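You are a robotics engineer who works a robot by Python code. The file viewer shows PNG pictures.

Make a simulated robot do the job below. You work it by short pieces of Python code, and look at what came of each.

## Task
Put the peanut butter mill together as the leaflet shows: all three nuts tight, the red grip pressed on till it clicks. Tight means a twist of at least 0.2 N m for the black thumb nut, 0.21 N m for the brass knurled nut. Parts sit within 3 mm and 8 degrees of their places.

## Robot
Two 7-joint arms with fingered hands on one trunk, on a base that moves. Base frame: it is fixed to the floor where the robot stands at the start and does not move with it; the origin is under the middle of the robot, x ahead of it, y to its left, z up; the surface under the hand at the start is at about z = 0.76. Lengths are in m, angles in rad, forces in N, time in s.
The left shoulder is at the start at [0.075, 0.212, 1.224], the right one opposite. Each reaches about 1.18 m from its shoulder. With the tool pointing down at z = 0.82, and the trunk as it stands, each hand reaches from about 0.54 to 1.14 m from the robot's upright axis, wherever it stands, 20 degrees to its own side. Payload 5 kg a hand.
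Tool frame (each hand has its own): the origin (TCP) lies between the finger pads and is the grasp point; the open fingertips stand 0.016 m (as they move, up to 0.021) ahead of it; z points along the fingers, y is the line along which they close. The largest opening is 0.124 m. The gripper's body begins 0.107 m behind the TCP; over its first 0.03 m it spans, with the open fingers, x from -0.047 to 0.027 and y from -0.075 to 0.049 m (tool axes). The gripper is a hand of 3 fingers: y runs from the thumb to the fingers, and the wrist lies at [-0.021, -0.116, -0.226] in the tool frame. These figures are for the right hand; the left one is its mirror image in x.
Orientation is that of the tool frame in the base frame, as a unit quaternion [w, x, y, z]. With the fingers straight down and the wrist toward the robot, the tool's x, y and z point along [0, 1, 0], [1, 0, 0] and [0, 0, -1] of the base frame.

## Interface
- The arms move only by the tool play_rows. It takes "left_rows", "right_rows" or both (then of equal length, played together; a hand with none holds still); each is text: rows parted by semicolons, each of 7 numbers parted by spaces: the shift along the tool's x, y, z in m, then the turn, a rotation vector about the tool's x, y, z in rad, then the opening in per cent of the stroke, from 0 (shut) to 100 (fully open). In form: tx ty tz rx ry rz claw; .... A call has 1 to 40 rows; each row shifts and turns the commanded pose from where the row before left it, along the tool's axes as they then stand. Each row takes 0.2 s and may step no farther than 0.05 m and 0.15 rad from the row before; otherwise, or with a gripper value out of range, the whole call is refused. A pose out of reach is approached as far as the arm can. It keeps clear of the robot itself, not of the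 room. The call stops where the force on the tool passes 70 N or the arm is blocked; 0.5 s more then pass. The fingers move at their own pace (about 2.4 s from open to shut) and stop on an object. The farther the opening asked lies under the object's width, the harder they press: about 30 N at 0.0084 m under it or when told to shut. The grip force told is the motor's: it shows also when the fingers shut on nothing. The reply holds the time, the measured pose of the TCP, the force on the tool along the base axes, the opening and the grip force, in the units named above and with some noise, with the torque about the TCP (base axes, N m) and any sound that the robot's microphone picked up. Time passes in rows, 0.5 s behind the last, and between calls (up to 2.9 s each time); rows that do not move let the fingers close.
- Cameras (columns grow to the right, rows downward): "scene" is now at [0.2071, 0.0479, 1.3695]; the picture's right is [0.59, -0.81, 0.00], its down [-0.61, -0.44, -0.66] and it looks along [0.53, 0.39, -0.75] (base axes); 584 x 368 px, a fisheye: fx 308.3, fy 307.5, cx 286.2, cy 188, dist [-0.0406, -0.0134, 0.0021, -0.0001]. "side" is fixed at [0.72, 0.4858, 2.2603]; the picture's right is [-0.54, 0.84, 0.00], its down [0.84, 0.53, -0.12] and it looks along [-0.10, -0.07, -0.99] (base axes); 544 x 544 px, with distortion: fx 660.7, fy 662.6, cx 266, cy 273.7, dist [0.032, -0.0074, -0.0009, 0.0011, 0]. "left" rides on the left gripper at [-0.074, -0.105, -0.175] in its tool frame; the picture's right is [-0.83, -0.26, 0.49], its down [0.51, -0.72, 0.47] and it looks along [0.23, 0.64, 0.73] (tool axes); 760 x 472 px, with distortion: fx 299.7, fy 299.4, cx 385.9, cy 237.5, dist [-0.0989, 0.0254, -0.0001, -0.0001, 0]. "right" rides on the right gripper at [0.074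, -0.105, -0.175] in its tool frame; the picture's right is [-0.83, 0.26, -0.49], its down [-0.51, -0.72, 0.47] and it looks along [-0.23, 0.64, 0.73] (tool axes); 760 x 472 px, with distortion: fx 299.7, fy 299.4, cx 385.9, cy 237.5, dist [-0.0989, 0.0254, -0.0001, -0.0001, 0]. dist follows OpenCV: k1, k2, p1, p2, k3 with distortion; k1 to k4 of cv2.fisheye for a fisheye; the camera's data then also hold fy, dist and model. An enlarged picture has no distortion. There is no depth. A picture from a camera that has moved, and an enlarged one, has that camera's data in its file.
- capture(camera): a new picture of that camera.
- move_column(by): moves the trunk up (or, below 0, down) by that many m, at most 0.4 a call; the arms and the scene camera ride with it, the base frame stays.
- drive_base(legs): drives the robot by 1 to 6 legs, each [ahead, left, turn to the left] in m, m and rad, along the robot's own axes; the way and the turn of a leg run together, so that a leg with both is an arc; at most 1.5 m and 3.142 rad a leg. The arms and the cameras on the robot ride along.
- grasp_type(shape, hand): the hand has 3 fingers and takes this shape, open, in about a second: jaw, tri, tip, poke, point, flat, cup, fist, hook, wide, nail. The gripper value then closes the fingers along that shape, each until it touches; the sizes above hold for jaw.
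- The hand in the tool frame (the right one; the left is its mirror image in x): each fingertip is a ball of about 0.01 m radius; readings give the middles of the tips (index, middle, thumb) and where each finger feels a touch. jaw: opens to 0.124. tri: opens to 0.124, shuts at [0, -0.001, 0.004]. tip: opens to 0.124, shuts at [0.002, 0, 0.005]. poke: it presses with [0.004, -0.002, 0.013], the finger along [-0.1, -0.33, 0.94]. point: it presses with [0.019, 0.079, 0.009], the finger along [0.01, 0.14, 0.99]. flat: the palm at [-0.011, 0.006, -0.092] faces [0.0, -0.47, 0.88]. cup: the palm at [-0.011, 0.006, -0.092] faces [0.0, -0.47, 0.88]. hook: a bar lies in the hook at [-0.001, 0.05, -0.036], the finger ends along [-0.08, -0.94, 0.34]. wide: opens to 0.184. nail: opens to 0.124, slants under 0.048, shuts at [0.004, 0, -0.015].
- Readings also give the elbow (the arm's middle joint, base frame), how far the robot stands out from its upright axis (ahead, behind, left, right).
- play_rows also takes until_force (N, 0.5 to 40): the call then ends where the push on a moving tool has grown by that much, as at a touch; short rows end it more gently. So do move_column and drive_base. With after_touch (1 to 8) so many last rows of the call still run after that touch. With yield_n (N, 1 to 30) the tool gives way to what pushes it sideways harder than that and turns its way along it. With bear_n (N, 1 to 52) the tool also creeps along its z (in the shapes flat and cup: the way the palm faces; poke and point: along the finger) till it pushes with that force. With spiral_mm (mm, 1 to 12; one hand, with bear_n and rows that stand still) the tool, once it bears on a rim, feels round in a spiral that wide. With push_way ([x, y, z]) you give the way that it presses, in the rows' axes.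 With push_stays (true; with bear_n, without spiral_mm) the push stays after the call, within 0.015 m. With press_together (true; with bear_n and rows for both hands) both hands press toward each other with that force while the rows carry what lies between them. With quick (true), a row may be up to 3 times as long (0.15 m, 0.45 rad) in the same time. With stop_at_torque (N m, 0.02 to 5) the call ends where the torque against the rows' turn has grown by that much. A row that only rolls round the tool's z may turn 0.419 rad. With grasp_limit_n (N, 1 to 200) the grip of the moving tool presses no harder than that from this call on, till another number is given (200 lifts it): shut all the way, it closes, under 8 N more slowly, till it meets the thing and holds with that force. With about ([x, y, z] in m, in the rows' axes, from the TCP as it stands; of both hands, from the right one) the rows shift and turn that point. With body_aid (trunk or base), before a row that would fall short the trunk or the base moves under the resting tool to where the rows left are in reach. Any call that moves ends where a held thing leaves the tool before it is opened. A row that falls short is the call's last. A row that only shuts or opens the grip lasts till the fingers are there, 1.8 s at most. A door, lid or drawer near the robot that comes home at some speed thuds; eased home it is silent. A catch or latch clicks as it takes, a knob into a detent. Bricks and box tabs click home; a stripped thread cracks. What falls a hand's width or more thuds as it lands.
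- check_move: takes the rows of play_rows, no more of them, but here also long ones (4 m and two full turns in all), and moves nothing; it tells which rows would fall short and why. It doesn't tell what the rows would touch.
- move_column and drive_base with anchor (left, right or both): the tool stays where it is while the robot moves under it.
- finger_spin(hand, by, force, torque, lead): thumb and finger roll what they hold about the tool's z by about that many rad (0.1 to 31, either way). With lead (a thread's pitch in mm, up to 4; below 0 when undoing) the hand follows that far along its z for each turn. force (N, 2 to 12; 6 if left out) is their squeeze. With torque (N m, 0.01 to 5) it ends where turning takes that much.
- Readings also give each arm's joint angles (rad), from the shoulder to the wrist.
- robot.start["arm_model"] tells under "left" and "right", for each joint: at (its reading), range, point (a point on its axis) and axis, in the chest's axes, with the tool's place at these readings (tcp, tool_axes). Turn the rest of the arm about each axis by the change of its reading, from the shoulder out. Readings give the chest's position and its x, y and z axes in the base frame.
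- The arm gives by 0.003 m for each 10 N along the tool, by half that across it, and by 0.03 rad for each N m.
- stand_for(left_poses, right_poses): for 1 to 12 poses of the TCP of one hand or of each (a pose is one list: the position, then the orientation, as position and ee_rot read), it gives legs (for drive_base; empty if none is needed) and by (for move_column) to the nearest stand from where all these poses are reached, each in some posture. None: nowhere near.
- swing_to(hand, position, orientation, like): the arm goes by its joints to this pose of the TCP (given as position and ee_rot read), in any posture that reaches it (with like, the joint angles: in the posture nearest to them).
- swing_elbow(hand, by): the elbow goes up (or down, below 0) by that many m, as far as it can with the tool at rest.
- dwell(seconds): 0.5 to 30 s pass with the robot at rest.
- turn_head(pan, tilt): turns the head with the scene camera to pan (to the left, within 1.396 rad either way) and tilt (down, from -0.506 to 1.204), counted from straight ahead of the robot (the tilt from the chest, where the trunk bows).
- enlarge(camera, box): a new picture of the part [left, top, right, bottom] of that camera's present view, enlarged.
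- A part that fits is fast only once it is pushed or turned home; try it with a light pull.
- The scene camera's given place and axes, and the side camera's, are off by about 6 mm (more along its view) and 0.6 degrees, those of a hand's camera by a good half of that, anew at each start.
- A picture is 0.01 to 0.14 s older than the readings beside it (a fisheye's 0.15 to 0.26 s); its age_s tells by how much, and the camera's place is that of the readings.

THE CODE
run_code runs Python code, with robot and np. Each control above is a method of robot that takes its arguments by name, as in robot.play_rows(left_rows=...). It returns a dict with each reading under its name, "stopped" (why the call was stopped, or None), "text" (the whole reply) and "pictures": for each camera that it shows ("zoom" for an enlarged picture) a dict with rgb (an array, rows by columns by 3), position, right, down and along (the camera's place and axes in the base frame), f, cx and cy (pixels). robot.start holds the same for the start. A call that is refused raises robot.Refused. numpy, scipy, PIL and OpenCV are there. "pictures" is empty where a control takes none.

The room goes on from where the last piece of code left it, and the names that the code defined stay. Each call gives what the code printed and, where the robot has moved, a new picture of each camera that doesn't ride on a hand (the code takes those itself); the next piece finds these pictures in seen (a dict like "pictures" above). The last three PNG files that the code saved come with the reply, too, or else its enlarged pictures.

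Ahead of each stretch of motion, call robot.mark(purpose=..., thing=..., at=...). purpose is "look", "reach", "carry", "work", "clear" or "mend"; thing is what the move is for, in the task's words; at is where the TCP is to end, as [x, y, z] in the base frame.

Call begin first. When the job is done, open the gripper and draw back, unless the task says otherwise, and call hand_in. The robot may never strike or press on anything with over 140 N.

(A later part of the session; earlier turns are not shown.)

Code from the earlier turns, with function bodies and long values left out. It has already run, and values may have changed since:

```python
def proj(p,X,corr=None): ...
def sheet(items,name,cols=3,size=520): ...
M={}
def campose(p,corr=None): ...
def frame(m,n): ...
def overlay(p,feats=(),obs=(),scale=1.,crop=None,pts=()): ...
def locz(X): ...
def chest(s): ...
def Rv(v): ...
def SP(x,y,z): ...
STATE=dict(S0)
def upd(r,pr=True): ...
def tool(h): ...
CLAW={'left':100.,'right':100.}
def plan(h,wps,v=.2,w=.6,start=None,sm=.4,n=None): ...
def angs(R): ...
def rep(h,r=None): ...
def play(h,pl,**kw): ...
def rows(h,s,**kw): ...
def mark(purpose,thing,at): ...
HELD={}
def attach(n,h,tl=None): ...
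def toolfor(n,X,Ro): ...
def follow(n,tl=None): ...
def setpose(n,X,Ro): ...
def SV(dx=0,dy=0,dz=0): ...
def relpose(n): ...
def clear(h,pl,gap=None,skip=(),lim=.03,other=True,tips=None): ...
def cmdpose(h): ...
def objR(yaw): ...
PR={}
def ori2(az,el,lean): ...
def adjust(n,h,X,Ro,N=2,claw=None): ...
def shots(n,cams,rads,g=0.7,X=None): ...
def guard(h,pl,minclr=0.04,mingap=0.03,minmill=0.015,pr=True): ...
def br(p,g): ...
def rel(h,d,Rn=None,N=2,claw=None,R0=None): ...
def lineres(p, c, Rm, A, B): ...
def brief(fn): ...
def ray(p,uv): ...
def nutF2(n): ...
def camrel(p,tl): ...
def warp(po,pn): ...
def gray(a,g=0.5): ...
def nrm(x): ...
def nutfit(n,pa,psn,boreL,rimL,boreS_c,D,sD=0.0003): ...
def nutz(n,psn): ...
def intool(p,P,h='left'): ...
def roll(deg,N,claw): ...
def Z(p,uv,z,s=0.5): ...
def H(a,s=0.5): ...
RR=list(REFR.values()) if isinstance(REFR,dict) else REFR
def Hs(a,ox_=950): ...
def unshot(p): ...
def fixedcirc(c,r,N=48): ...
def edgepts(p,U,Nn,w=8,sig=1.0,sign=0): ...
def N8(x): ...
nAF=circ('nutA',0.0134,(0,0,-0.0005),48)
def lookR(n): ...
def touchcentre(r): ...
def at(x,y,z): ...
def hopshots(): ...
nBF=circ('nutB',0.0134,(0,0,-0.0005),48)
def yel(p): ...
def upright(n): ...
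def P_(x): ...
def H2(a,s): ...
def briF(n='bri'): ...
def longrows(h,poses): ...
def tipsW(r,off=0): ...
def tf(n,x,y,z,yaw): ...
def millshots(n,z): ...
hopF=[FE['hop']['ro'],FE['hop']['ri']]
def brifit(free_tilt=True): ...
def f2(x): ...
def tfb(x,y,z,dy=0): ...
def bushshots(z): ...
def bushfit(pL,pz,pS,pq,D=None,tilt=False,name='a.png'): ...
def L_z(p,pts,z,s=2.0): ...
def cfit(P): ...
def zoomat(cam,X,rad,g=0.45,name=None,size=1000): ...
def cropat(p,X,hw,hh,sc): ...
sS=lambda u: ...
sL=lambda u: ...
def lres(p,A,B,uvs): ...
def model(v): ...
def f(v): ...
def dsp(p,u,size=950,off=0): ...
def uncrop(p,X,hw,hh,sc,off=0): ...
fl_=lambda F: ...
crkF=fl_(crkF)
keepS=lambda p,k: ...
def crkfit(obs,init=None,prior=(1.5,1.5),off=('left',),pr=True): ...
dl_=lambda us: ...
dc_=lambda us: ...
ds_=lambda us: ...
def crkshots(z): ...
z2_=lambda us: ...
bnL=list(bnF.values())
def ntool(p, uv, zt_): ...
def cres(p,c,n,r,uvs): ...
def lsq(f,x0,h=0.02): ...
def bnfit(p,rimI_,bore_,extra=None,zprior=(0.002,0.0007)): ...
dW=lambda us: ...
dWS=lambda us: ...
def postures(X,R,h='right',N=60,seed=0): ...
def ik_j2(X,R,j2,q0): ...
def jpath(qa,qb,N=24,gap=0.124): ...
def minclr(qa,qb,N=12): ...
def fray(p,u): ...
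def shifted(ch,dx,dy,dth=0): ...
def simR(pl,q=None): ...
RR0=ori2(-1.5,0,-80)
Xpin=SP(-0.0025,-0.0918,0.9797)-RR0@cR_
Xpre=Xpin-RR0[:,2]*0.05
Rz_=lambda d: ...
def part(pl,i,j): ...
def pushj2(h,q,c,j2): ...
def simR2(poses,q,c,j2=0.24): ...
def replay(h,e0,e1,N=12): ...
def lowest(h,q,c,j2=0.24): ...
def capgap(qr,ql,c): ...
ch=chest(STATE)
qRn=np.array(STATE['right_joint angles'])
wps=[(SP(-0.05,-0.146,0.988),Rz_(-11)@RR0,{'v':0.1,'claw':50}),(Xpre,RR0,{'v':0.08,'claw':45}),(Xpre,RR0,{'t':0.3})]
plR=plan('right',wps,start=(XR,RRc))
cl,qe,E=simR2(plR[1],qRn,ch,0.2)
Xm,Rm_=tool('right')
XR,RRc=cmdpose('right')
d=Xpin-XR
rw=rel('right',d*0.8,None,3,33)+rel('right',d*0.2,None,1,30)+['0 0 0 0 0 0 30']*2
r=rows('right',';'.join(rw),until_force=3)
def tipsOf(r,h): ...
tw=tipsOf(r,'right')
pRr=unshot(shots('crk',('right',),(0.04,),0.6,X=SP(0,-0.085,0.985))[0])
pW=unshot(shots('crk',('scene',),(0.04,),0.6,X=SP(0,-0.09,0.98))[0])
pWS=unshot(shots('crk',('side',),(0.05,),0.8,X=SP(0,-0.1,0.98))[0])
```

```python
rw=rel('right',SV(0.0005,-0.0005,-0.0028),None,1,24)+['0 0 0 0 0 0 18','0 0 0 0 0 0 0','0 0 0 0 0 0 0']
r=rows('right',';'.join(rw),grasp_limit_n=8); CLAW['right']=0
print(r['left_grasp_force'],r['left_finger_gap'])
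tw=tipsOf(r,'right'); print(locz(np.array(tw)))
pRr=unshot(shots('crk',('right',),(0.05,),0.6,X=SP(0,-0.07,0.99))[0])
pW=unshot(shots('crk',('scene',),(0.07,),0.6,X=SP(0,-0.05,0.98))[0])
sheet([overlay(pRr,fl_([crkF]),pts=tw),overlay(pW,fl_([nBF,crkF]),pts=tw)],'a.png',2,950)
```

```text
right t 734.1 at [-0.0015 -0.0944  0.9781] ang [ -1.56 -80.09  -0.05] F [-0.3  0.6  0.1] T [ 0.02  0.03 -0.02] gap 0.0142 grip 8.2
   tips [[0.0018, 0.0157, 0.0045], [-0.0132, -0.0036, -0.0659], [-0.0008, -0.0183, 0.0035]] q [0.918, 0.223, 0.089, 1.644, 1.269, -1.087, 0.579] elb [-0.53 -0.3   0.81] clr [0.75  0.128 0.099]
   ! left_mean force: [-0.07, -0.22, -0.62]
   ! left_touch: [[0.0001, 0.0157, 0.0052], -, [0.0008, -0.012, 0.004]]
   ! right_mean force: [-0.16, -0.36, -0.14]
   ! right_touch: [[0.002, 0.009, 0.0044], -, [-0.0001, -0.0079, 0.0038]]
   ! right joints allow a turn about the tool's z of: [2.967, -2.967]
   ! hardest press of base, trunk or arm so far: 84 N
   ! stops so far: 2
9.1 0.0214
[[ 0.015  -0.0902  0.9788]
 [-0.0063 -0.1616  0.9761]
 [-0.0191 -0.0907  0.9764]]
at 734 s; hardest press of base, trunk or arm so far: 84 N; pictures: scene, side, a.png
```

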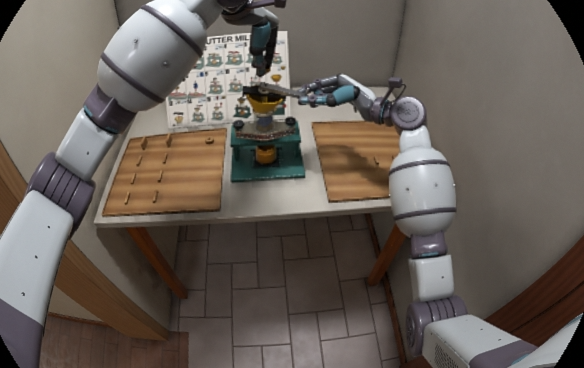

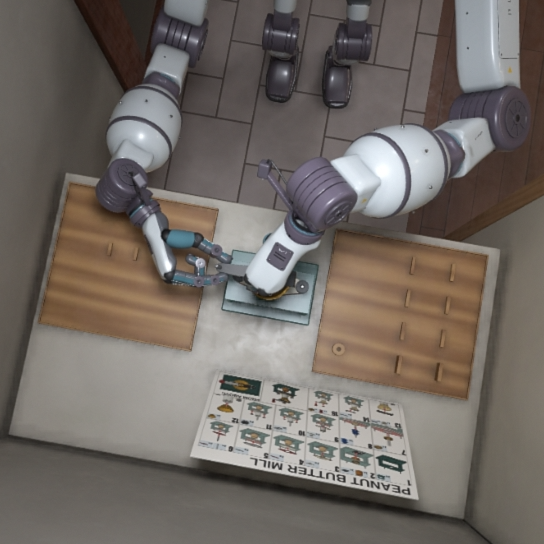

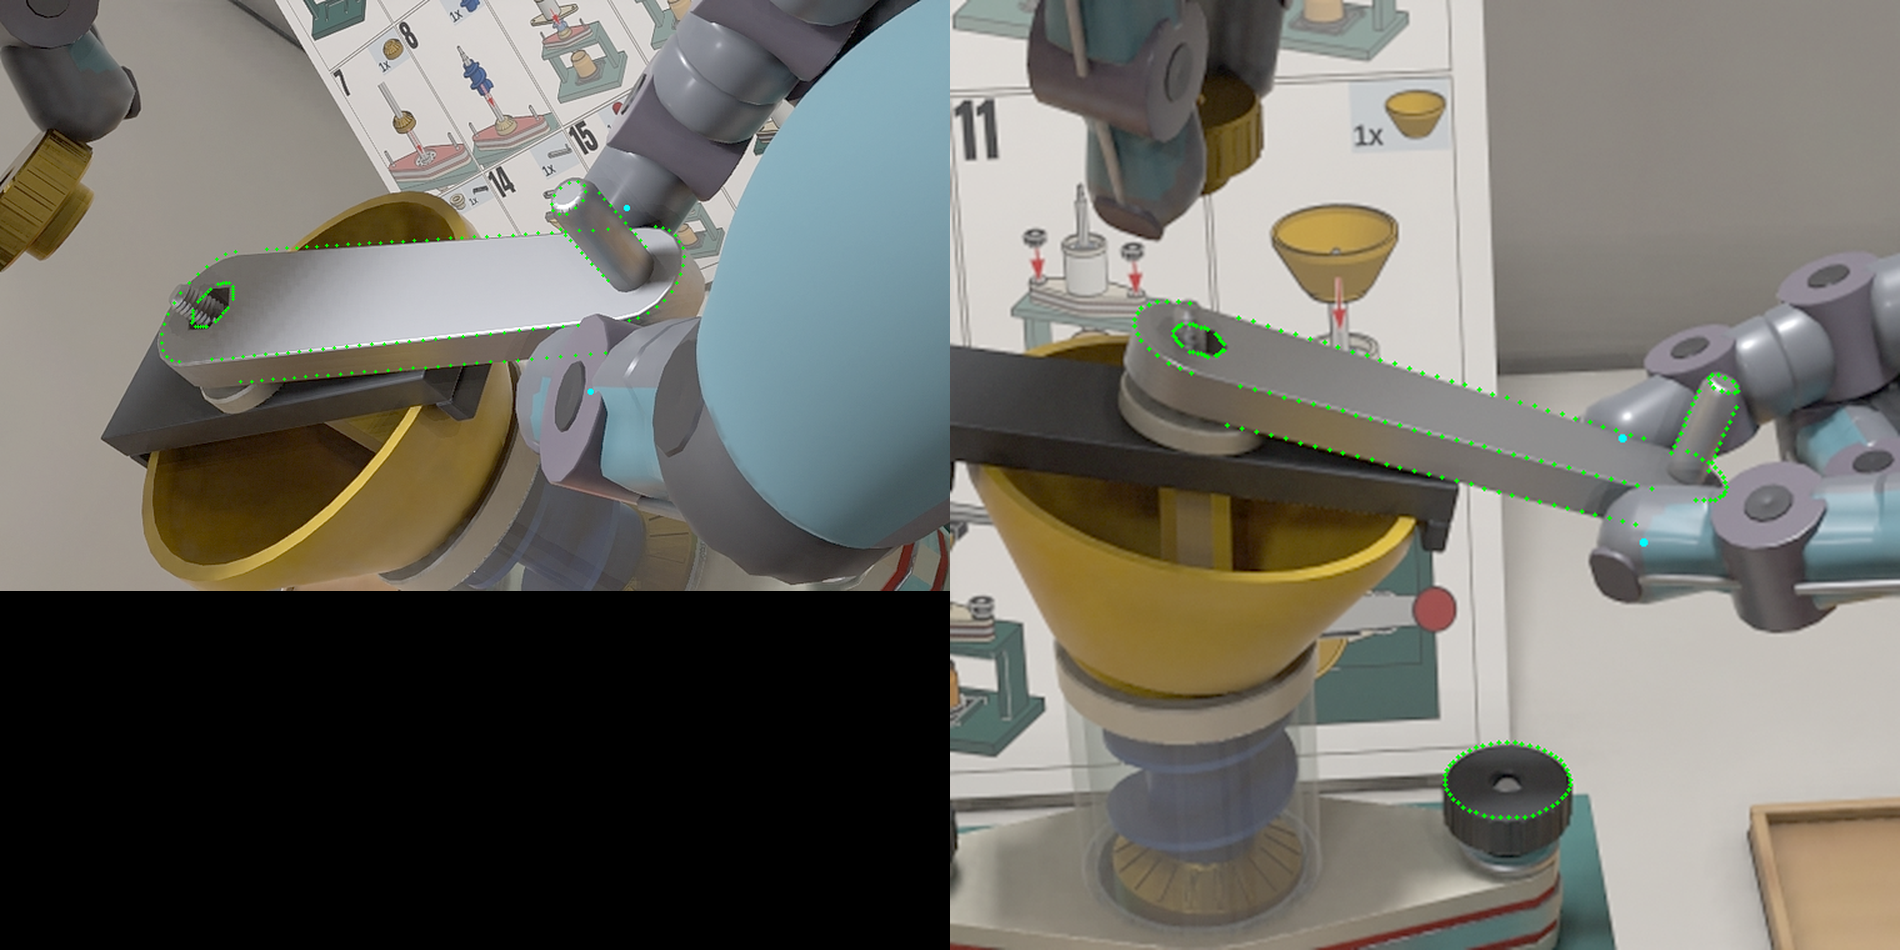

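```python
attach('crk','right'); print(HELD['crk'])
rw,Rn=adjust('crk','right',SP(-0.0002,0.0,1.0112),objR(-91),9,0)
Xt,Rt=toolfor('crk',SP(-0.0002,0.0,1.0112),objR(-91)); print(locz(Xt),angs(Rt))
XR,RRc=cmdpose('right'); pl=plan('right',[(Xt,Rt,{'v':0.02})],start=(XR,RRc)); guard('right',pl,minclr=0.06); clear('right',pl,gap=0.016,skip=('crkOn',))
print(rw[0])
mark('mend','crank',Xt)
r=rows('right',';'.join(rw+['0 0 0 0 0 0 0']*2),until_force=5)
follow('crk'); relpose('crk')
pRr=unshot(shots('crk',('right',),(0.05,),0.6,X=SP(0,-0.045,1.01))[0])
pW=unshot(shots('crk',('scene',),(0.08,),0.6,X=SP(0,-0.03,0.99))[0])
sheet([overlay(pRr,fl_([crkF,hopF])),overlay(pW,fl_([nBF,crkF,hopF]))],'a.png',2,950)
```

```text
('right', array([[-0.4789,  0.0087,  0.8778],
       [-0.0014,  0.9999, -0.0107],
       [-0.8778, -0.0064, -0.4789]]), array([ 0.0496, -0.0009,  0.0811]))
[-0.0008 -0.095   1.0065] [ -0.9183 -61.3847  -0.6123]
guard: rows 10 clr [0.752 0.107 0.1  ] armgap 0.038 mill 0.161(row 1) margin 0.63(j2) err 0.0000 q [ 1.03  0.34 -0.04  1.72  1.06 -1.24  0.71]
clear: briOn 28.0 mm (row 7)
0.00310 0.00008 -0.00060 0.00154 -0.03628 0.00062 0
right t 736.5 at [ 0.0001 -0.0972  1.0053] ang [ -0.99 -61.31  -0.84] F [ 0.2 -0.1 -0.7] T [-0.    0.02 -0.02] gap 0.0143 grip 7.4
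   tips [[0.0018, 0.0157, 0.0045], [-0.0128, -0.0029, -0.0706], [-0.0008, -0.0183, 0.0035]] q [1.031, 0.346, -0.04, 1.719, 1.061, -1.234, 0.712] elb [-0.49 -0.35  0.85] clr [0.755 0.105 0.144]
   ! left_mean force: [0.02, -0.04, -0.31]
   ! left_touch: [[-0.0015, 0.0149, 0.0053], -, [-0.0001, -0.0115, 0.0038]]
   ! right_mean force: [0.4, 0.13, -0.85]
   ! right_touch: [[0.0019, 0.0088, 0.0046], -, [0.0009, -0.0088, 0.0039]]
   ! right joints allow a turn about the tool's z of: [2.618, -3.316]
   ! hardest press of base, trunk or arm so far: 84 N
   ! stops so far: 2
crk at [ 0.0009 -0.0023  1.0098] yaw -91.07 top leans (x,y) deg [0.23 0.07]
at 737 s; hardest press of base, trunk or arm so far: 84 N; pictures: scene, side, a.png
```

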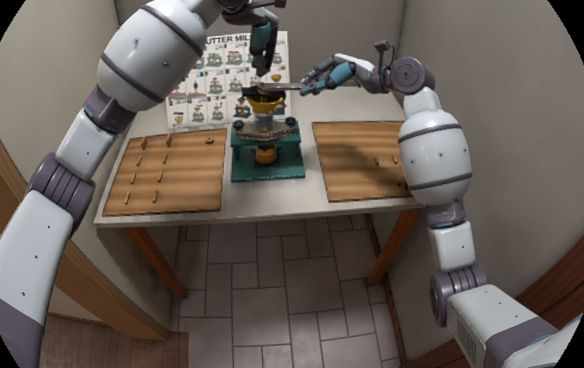

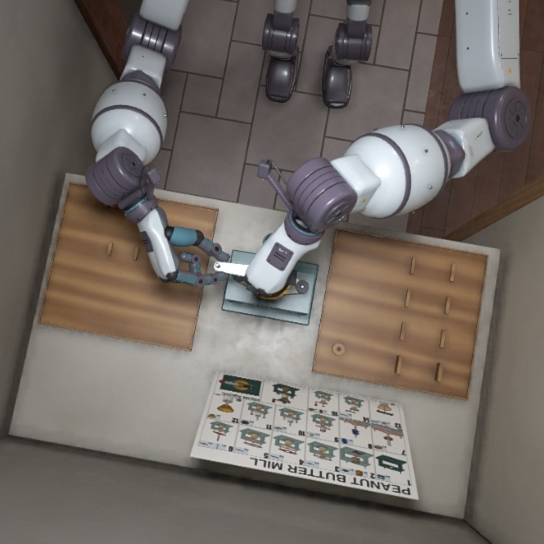

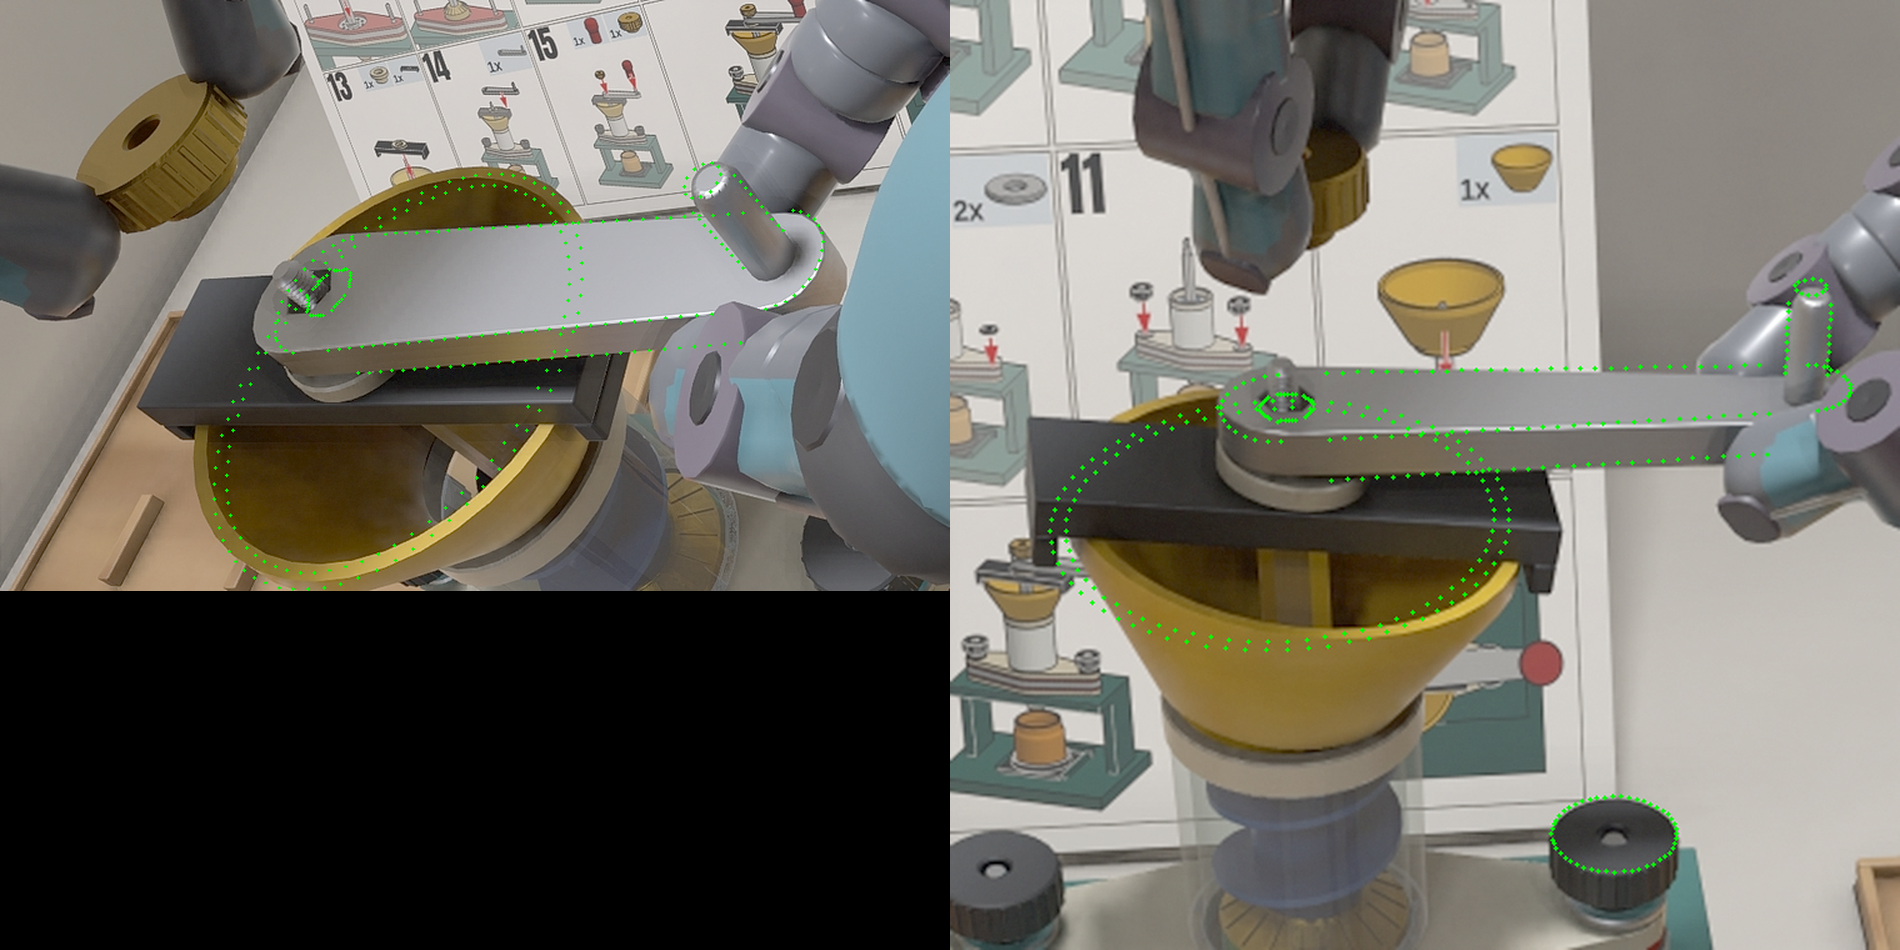

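```python
pJ=unshot(shots('crk',('scene',),(0.03,),0.5,X=SP(0,0,0.952))[0])
pJr=unshot(shots('crk',('right',),(0.04,),0.5,X=SP(0,0,0.955))[0])
pJl=unshot(shots('crk',('left',),(0.045,),0.5,X=SP(0,0,0.96))[0])
cropat(pJ,SP(0,0,0.955),130,80,6).save('a.png')
sheet([overlay(pJr,[]),overlay(pJl,[])],'b.png',2,950)
sheet([overlay(br(P_(PR['hop']),0.7),[]),overlay(br(P_(PR['hs']),0.7),[])],'c.png',2,950)
```

```text
at 737 s; hardest press of base, trunk or arm so far: 84 N; pictures: a.png, b.png, c.png
```

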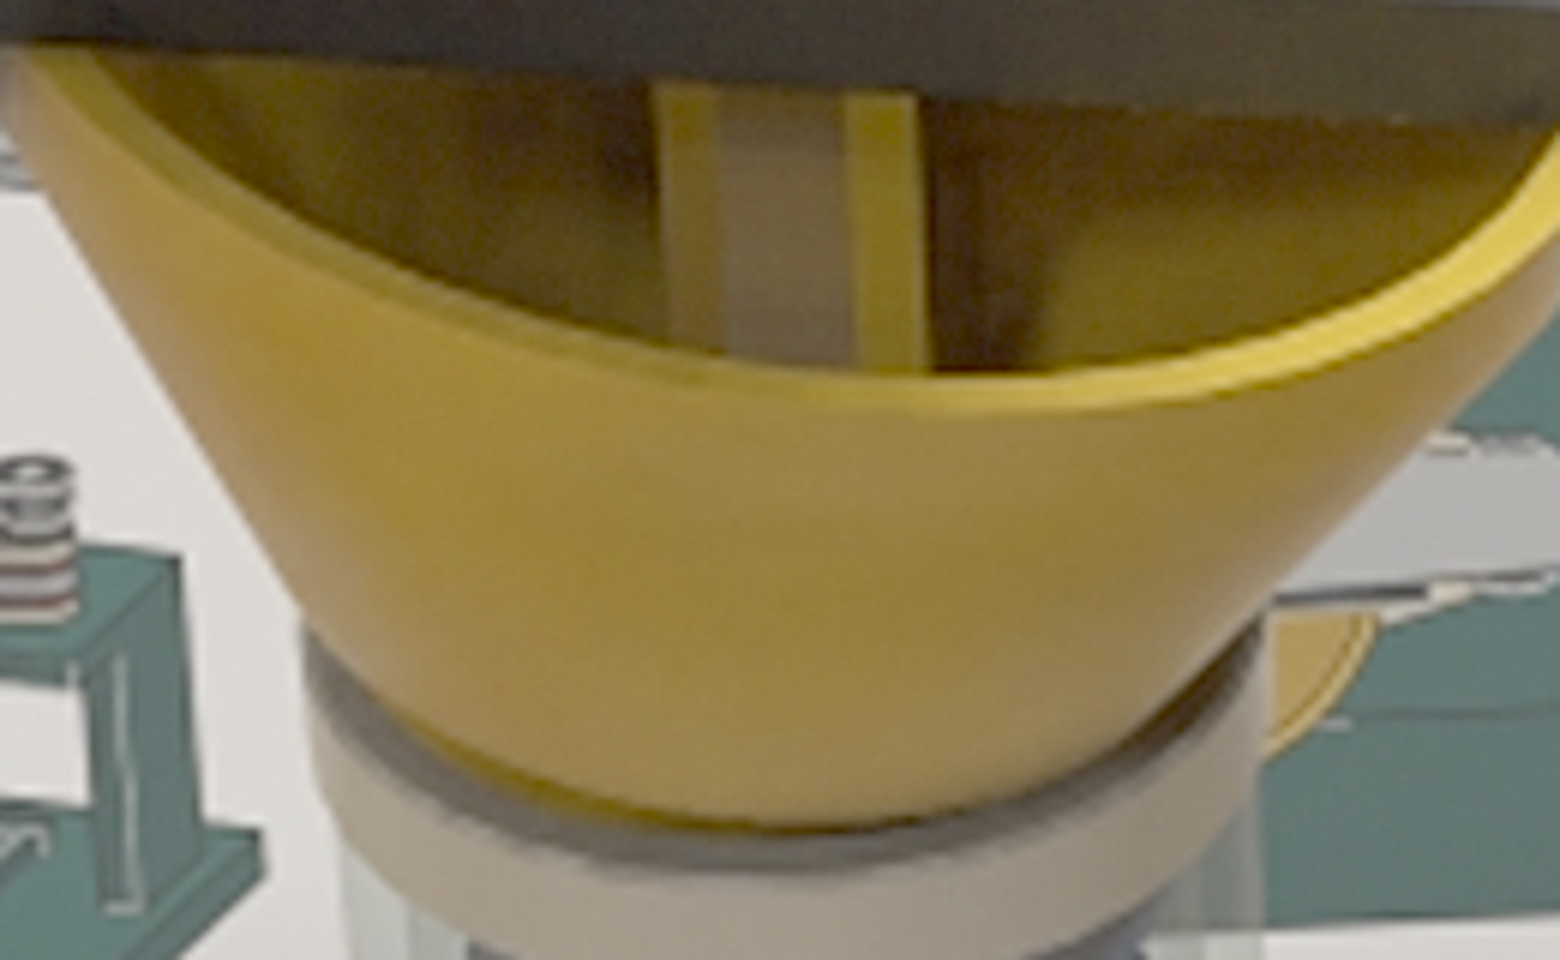

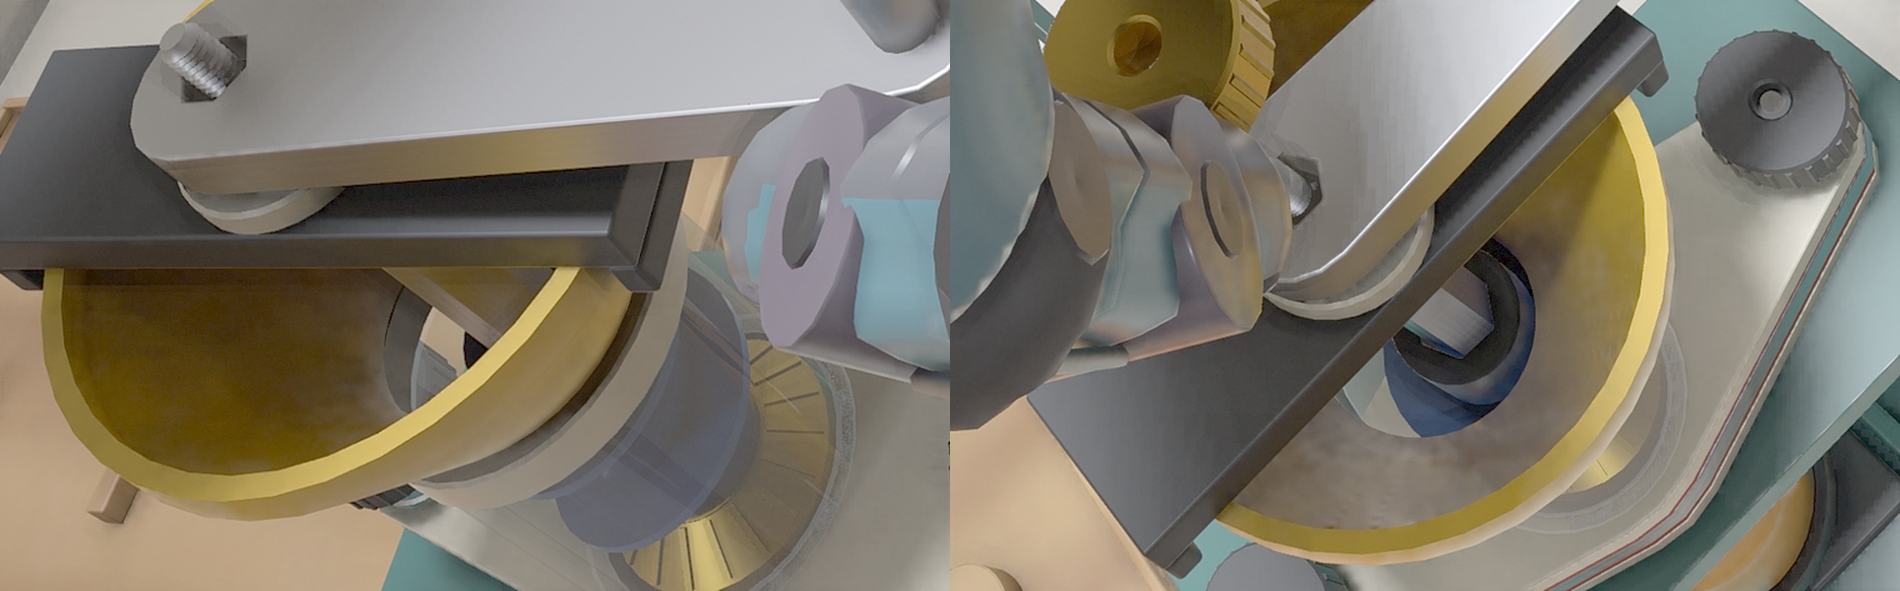

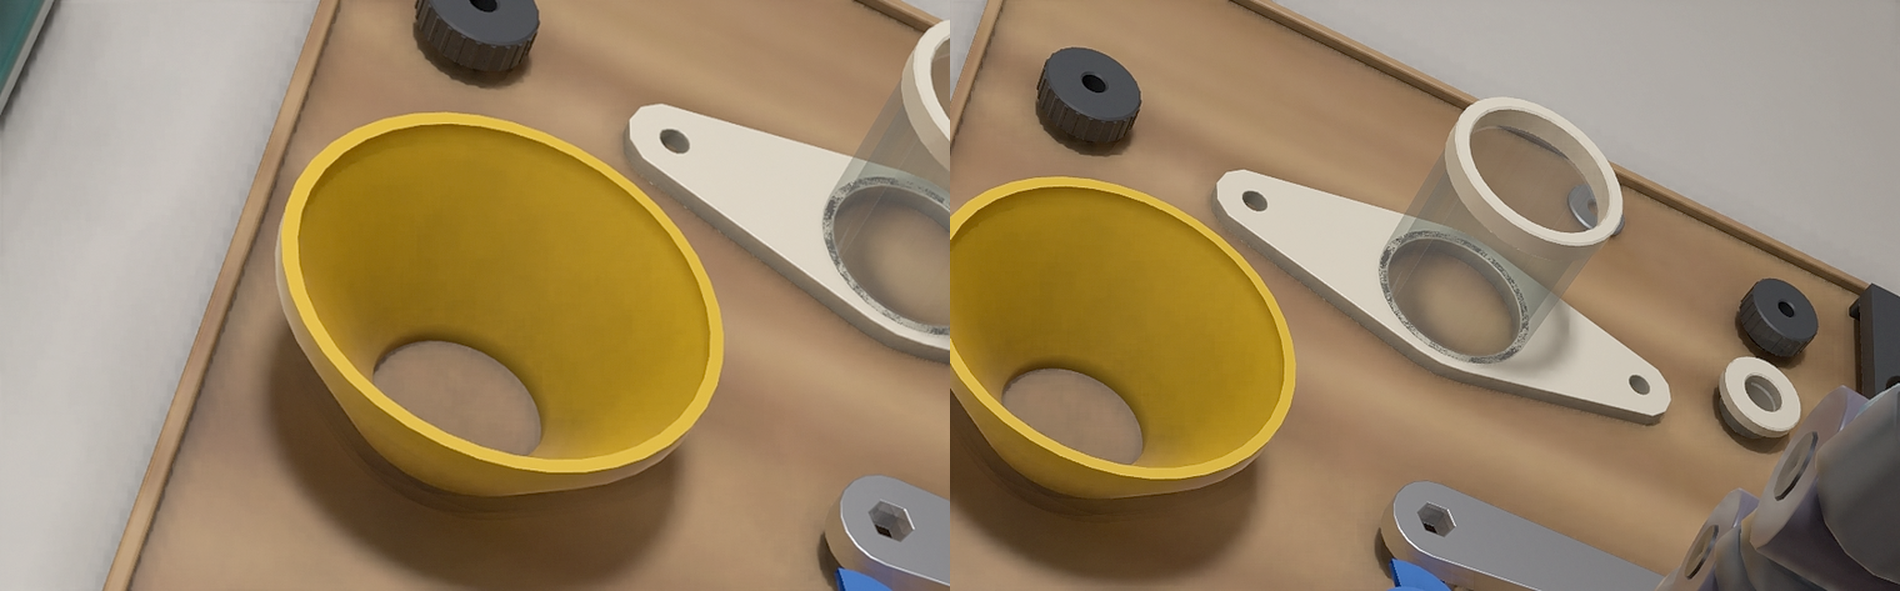

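```python
follow('bn'); relpose('bn')
def nshots(zc,rad=0.03):
    X_=SP(0,-0.002,zc)
    return [unshot(shots('bn',(c,),(rad,),0.5,X=X_)[0]) for c in ('right','scene','left')]
pa_,pb_,pc_=nshots(1.04,0.036)
overlay(pa_,bnL,scale=2).save('a.png'); cropat(pb_,SP(0,-0.002,1.04),100,100,5).save('b.png'); overlay(pc_,bnL,scale=2).save('c.png')
print(locz(campose(pa_)[1]),locz(campose(pb_)[1]),locz(campose(pc_)[1]))
```

```text
bn at [-0.0004 -0.0044  1.0621] yaw 4.60 top leans (x,y) deg [ 0.04 -0.13]
[-0.1027 -0.2127  1.1551] [-0.6271 -0.0043  1.3661] [-0.1264 -0.0303  1.2391]
at 737 s; hardest press of base, trunk or arm so far: 84 N; pictures: a.png, b.png, c.png
```

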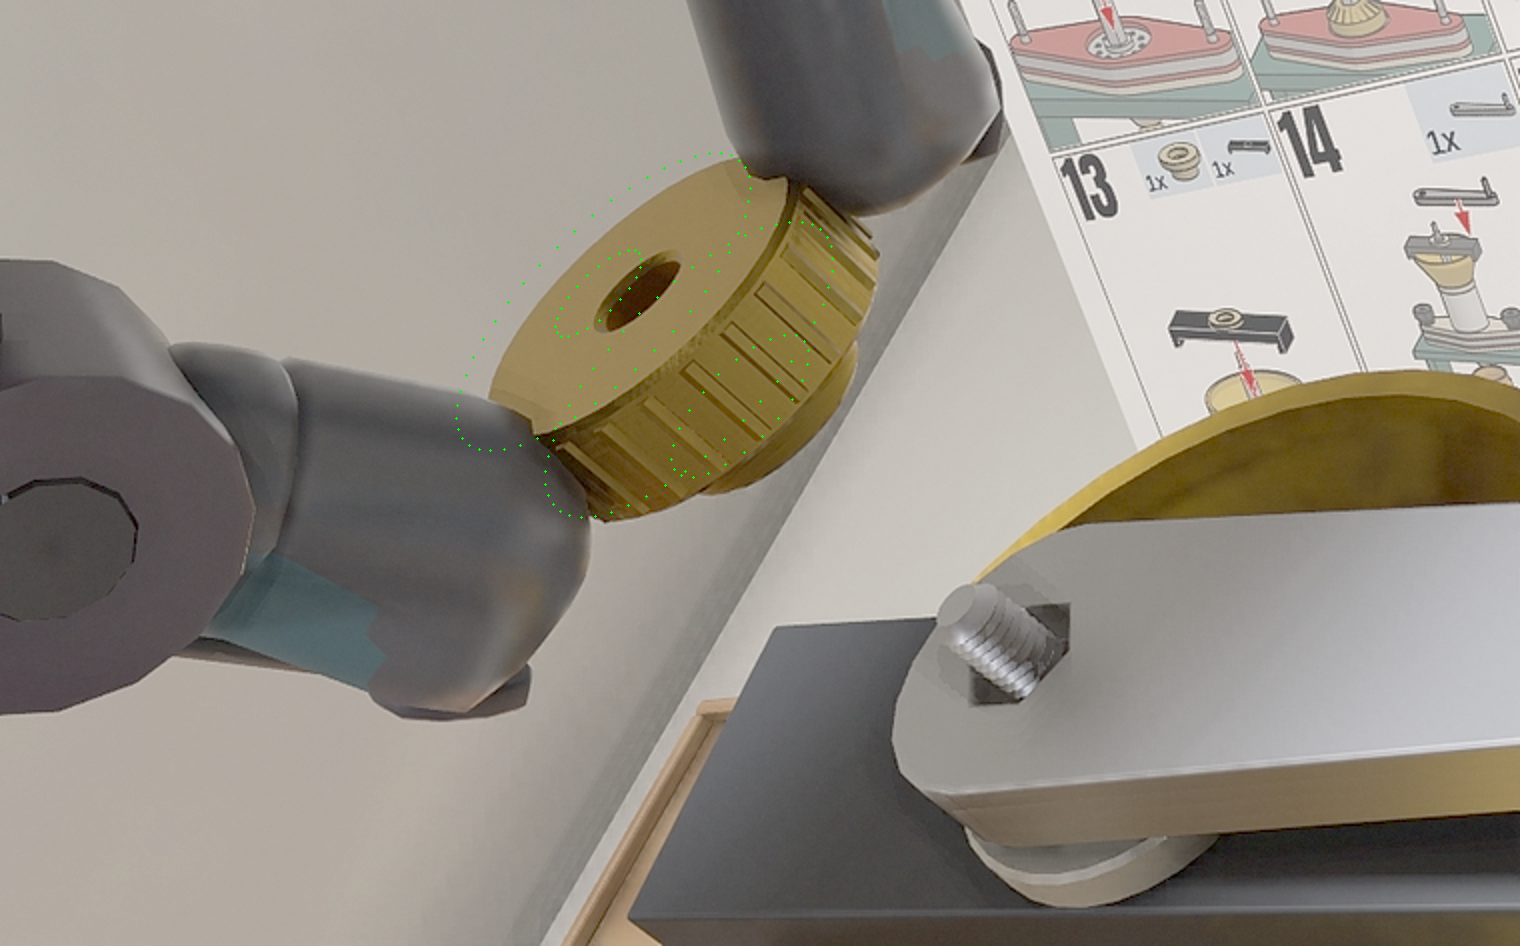

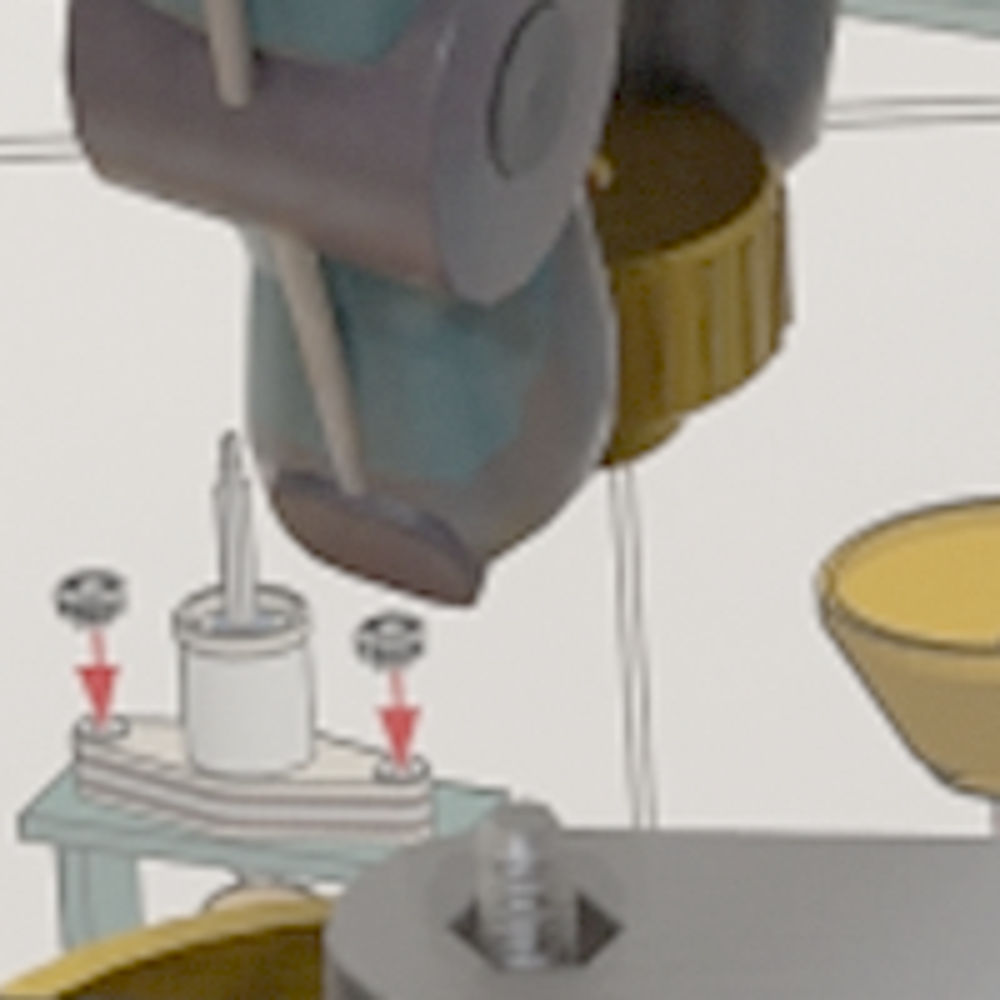

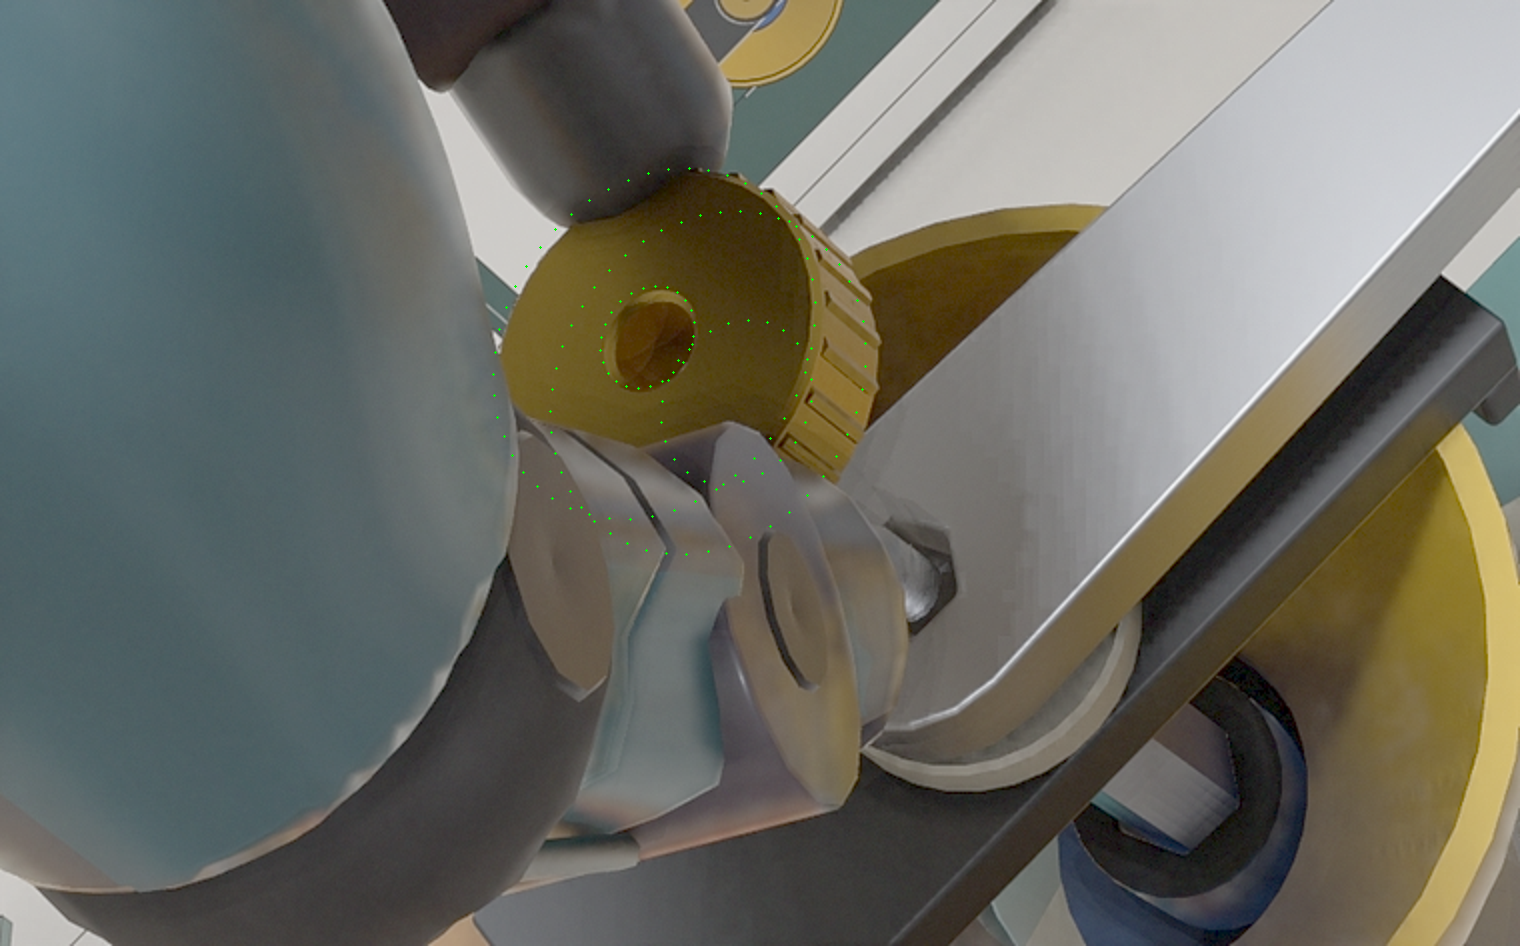

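```python
def nutshaft(obs,tip0=(0,0,1.0216),sig=None,pr=True,ztip=0.0007):
    """obs: (pic,kind,uvs); kinds: rim, bore, tip, axis, low (lower edge of the disc), top (centre)"""
    R0_,X0_=frame(M,'bn'); pics_=[]
    for o in obs:
        if not any(o[0] is q for q in pics_): pics_.append(o[0])
    def un(v):
        n=SV(np.tan(np.radians(v[3])),np.tan(np.radians(v[4])),1)
        return X0_+v[:3]*1e-3,n/np.linalg.norm(n),SP(*(np.array(tip0)+v[5:8]*1e-3))
    def f(v):
        c,n,T=un(v); out=[]
        for p,kind,uvs in obs:
            i=[q is p for q in pics_].index(True); k=p['f']/np.linalg.norm(campose(p)[1]-c)*1e-3
            uvs=[np.array(u)+v[8+2*i:10+2*i]*k for u in uvs]; w=0.12 if p['cam']!='scene' else 0.25
            if kind=='rim': e=cres(p,c,n,0.01334,uvs)
            elif kind=='rimo': e=cres(p,c-0.0004*n,n,0.0137,uvs)
            elif kind=='bore': e=cres(p,c,n,0.00396,uvs)
            elif kind=='top': e=np.ravel(proj(p,c))-uvs[0]
            elif kind=='tip': e=np.ravel(proj(p,T))-uvs[0]
            elif kind=='axis': e=lres(p,T,T-[0,0,0.01],uvs)
            out.append(np.ravel(e)/k/w)
        for i,p in enumerate(pics_): out.append(v[8+2*i:10+2*i]/{'scene':0.8,'left':1.5,'right':2.5,'side':0.1}[p['cam']])
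        out.append([v[7]*1e-3/ztip,v[5]/1.5,v[6]/1.5,v[3]/6,v[4]/6])
        return np.concatenate(out)
    s=lsq(f,np.zeros(8+2*len(pics_))); c,n,T=un(s.x)
    setpose('bn',c,Rv(np.cross([0,0,1.],n))@objR(0))
    if pr:
        print(s.x.round(2),s.fun.round(1)); relpose('bn'); print('tip',locz(T),' nut bottom - tip',locz(c-0.0147*n)-locz(T))
    return c,n,T
ub=uncrop(pb_,SP(0,-0.002,1.04),100,100,5); ubs=lambda us:[ub(u) for u in us]
obs=[(pa_,'rimo',z2_([(490,398),(505,350),(545,295),(600,238),(660,192),(715,163)])),(pa_,'rim',z2_([(540,433),(590,413),(650,370),(710,312),(760,250),(787,200)])),
(pa_,'bore',z2_([(595,322),(610,290),(645,260),(675,253),(680,272),(655,305),(620,328),(602,332)])),(pa_,'tip',z2_([(958,605)])),(pa_,'axis',z2_([(1020,665)])),
(pb_,'rim',ubs([(745,130),(768,175),(735,220),(670,250),(615,262)])),(pb_,'bore',ubs([(610,172)])),(pb_,'tip',ubs([(517,812)])),(pb_,'axis',ubs([(525,940)])),
(pc_,'rim',z2_([(700,172),(745,183),(785,215),(806,265),(810,330),(798,390),(775,440)])),(pc_,'rimo',z2_([(568,228),(530,280),(505,340)])),(pc_,'bore',z2_([(660,289),(685,300),(695,330),(685,365),(660,386),(635,391),(612,375),(606,345),(618,312)]))]
c,n,T=nutshaft(obs)
Xm,Rm_=tool('left'); print('in tool',Rm_.T@(c-Xm),Rm_.T@n)
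```

```text
[ 0.59 -0.4  -1.33  2.59 -0.3  -2.5  -0.98  0.09 -1.39  0.71 -0.52 -0.3   0.49 -0.47] [-1.3  1.8  1.2  1.2  0.7 -0.  -0.9 -0.2 -1.4 -2.2 -1.   1.8 -1.7 -0.2 -0.9 -3.1  1.8  2.   0.5 -0.3 -2.   2.4  3.4 -0.9  0.2  0.2 -0.1 -0.4  0.4 -0.2  0.3  0.   1.2  1.3  0.9 -1.5 -1.4  1.6  5.1
  0.  -1.3 -1.1  0.5 -1.4 -2.6 -1.2 -0.9  0.1 -0.1  0.2  1.4 -0.6  0.3 -0.7 -0.4  0.3 -0.3  0.1 -1.7 -0.7  0.4 -0.1]
bn at [-0.     -0.005   1.0608] yaw 0.00 top leans (x,y) deg [ 2.59 -0.3 ]
tip [-0.0025 -0.001   1.0217]  nut bottom - tip [ 0.0018 -0.004   0.0244]
in tool [-0.0015  0.002   0.0033] [ 0.0067  0.0481 -0.9988]
at 737 s; hardest press of base, trunk or arm so far: 84 N; pictures: none, as the robot has not moved
```

```python
attach('bn','left')
axS=SV(-0.008,-0.004,1); axS/=np.linalg.norm(axS); RoN=Rv(np.cross([0,0,1.],axS))@objR(0)
goal=T+axS*(0.0147+0.004)
rw,Rn=adjust('bn','left',goal,RoN,4,0)
mark('carry','brass knurled nut',T+[0,0,0.008])
r=rows('left',';'.join(rw+['0 0 0 0 0 0 0']*2),until_force=3)
follow('bn'); relpose('bn')
pa_,pb_,pc_=nshots(1.03,0.027)
overlay(pa_,bnL,scale=2).save('a.png'); cropat(pb_,SP(0,-0.002,1.028),70,70,7).save('b.png'); overlay(pc_,bnL,scale=2).save('c.png')
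```

```text
left t 738.0 at [-0.0034 -0.0001  1.0423] ang [-20.41  -0.59   3.36] F [-0.   0.8 -0.5] T [-0.01 -0.03 -0.02] gap 0.0214 grip 8.9
   tips [[-0.0026, 0.0212, 0.0051], [0.0122, -0.0024, -0.071], [-0.0005, -0.0196, 0.0042]] q [1.625, 0.312, -0.852, 1.635, 0.723, -1.522, 0.515] elb [-0.36  0.36  1.04] clr [0.096 0.519 0.269]
   ! left_mean force: [-0.08, 0.18, -0.18]
   ! left_touch: [[-0.0016, 0.0159, 0.0053], -, [-0.0004, -0.0121, 0.0038]]
   ! right_mean force: [-0.2, 0.04, -0.79]
   ! right_touch: [[0.002, 0.0099, 0.0057], -, [0.0, -0.0096, 0.0035]]
   ! left joints allow a turn about the tool's z of: [3.142, -2.793]
   ! hardest press of base, trunk or arm so far: 84 N
   ! stops so far: 2
bn at [-0.0019 -0.0022  1.0391] yaw -0.10 top leans (x,y) deg [-0.63  0.02]
at 738 s; hardest press of base, trunk or arm so far: 84 N; pictures: scene, side, a.png, b.png, c.png
```

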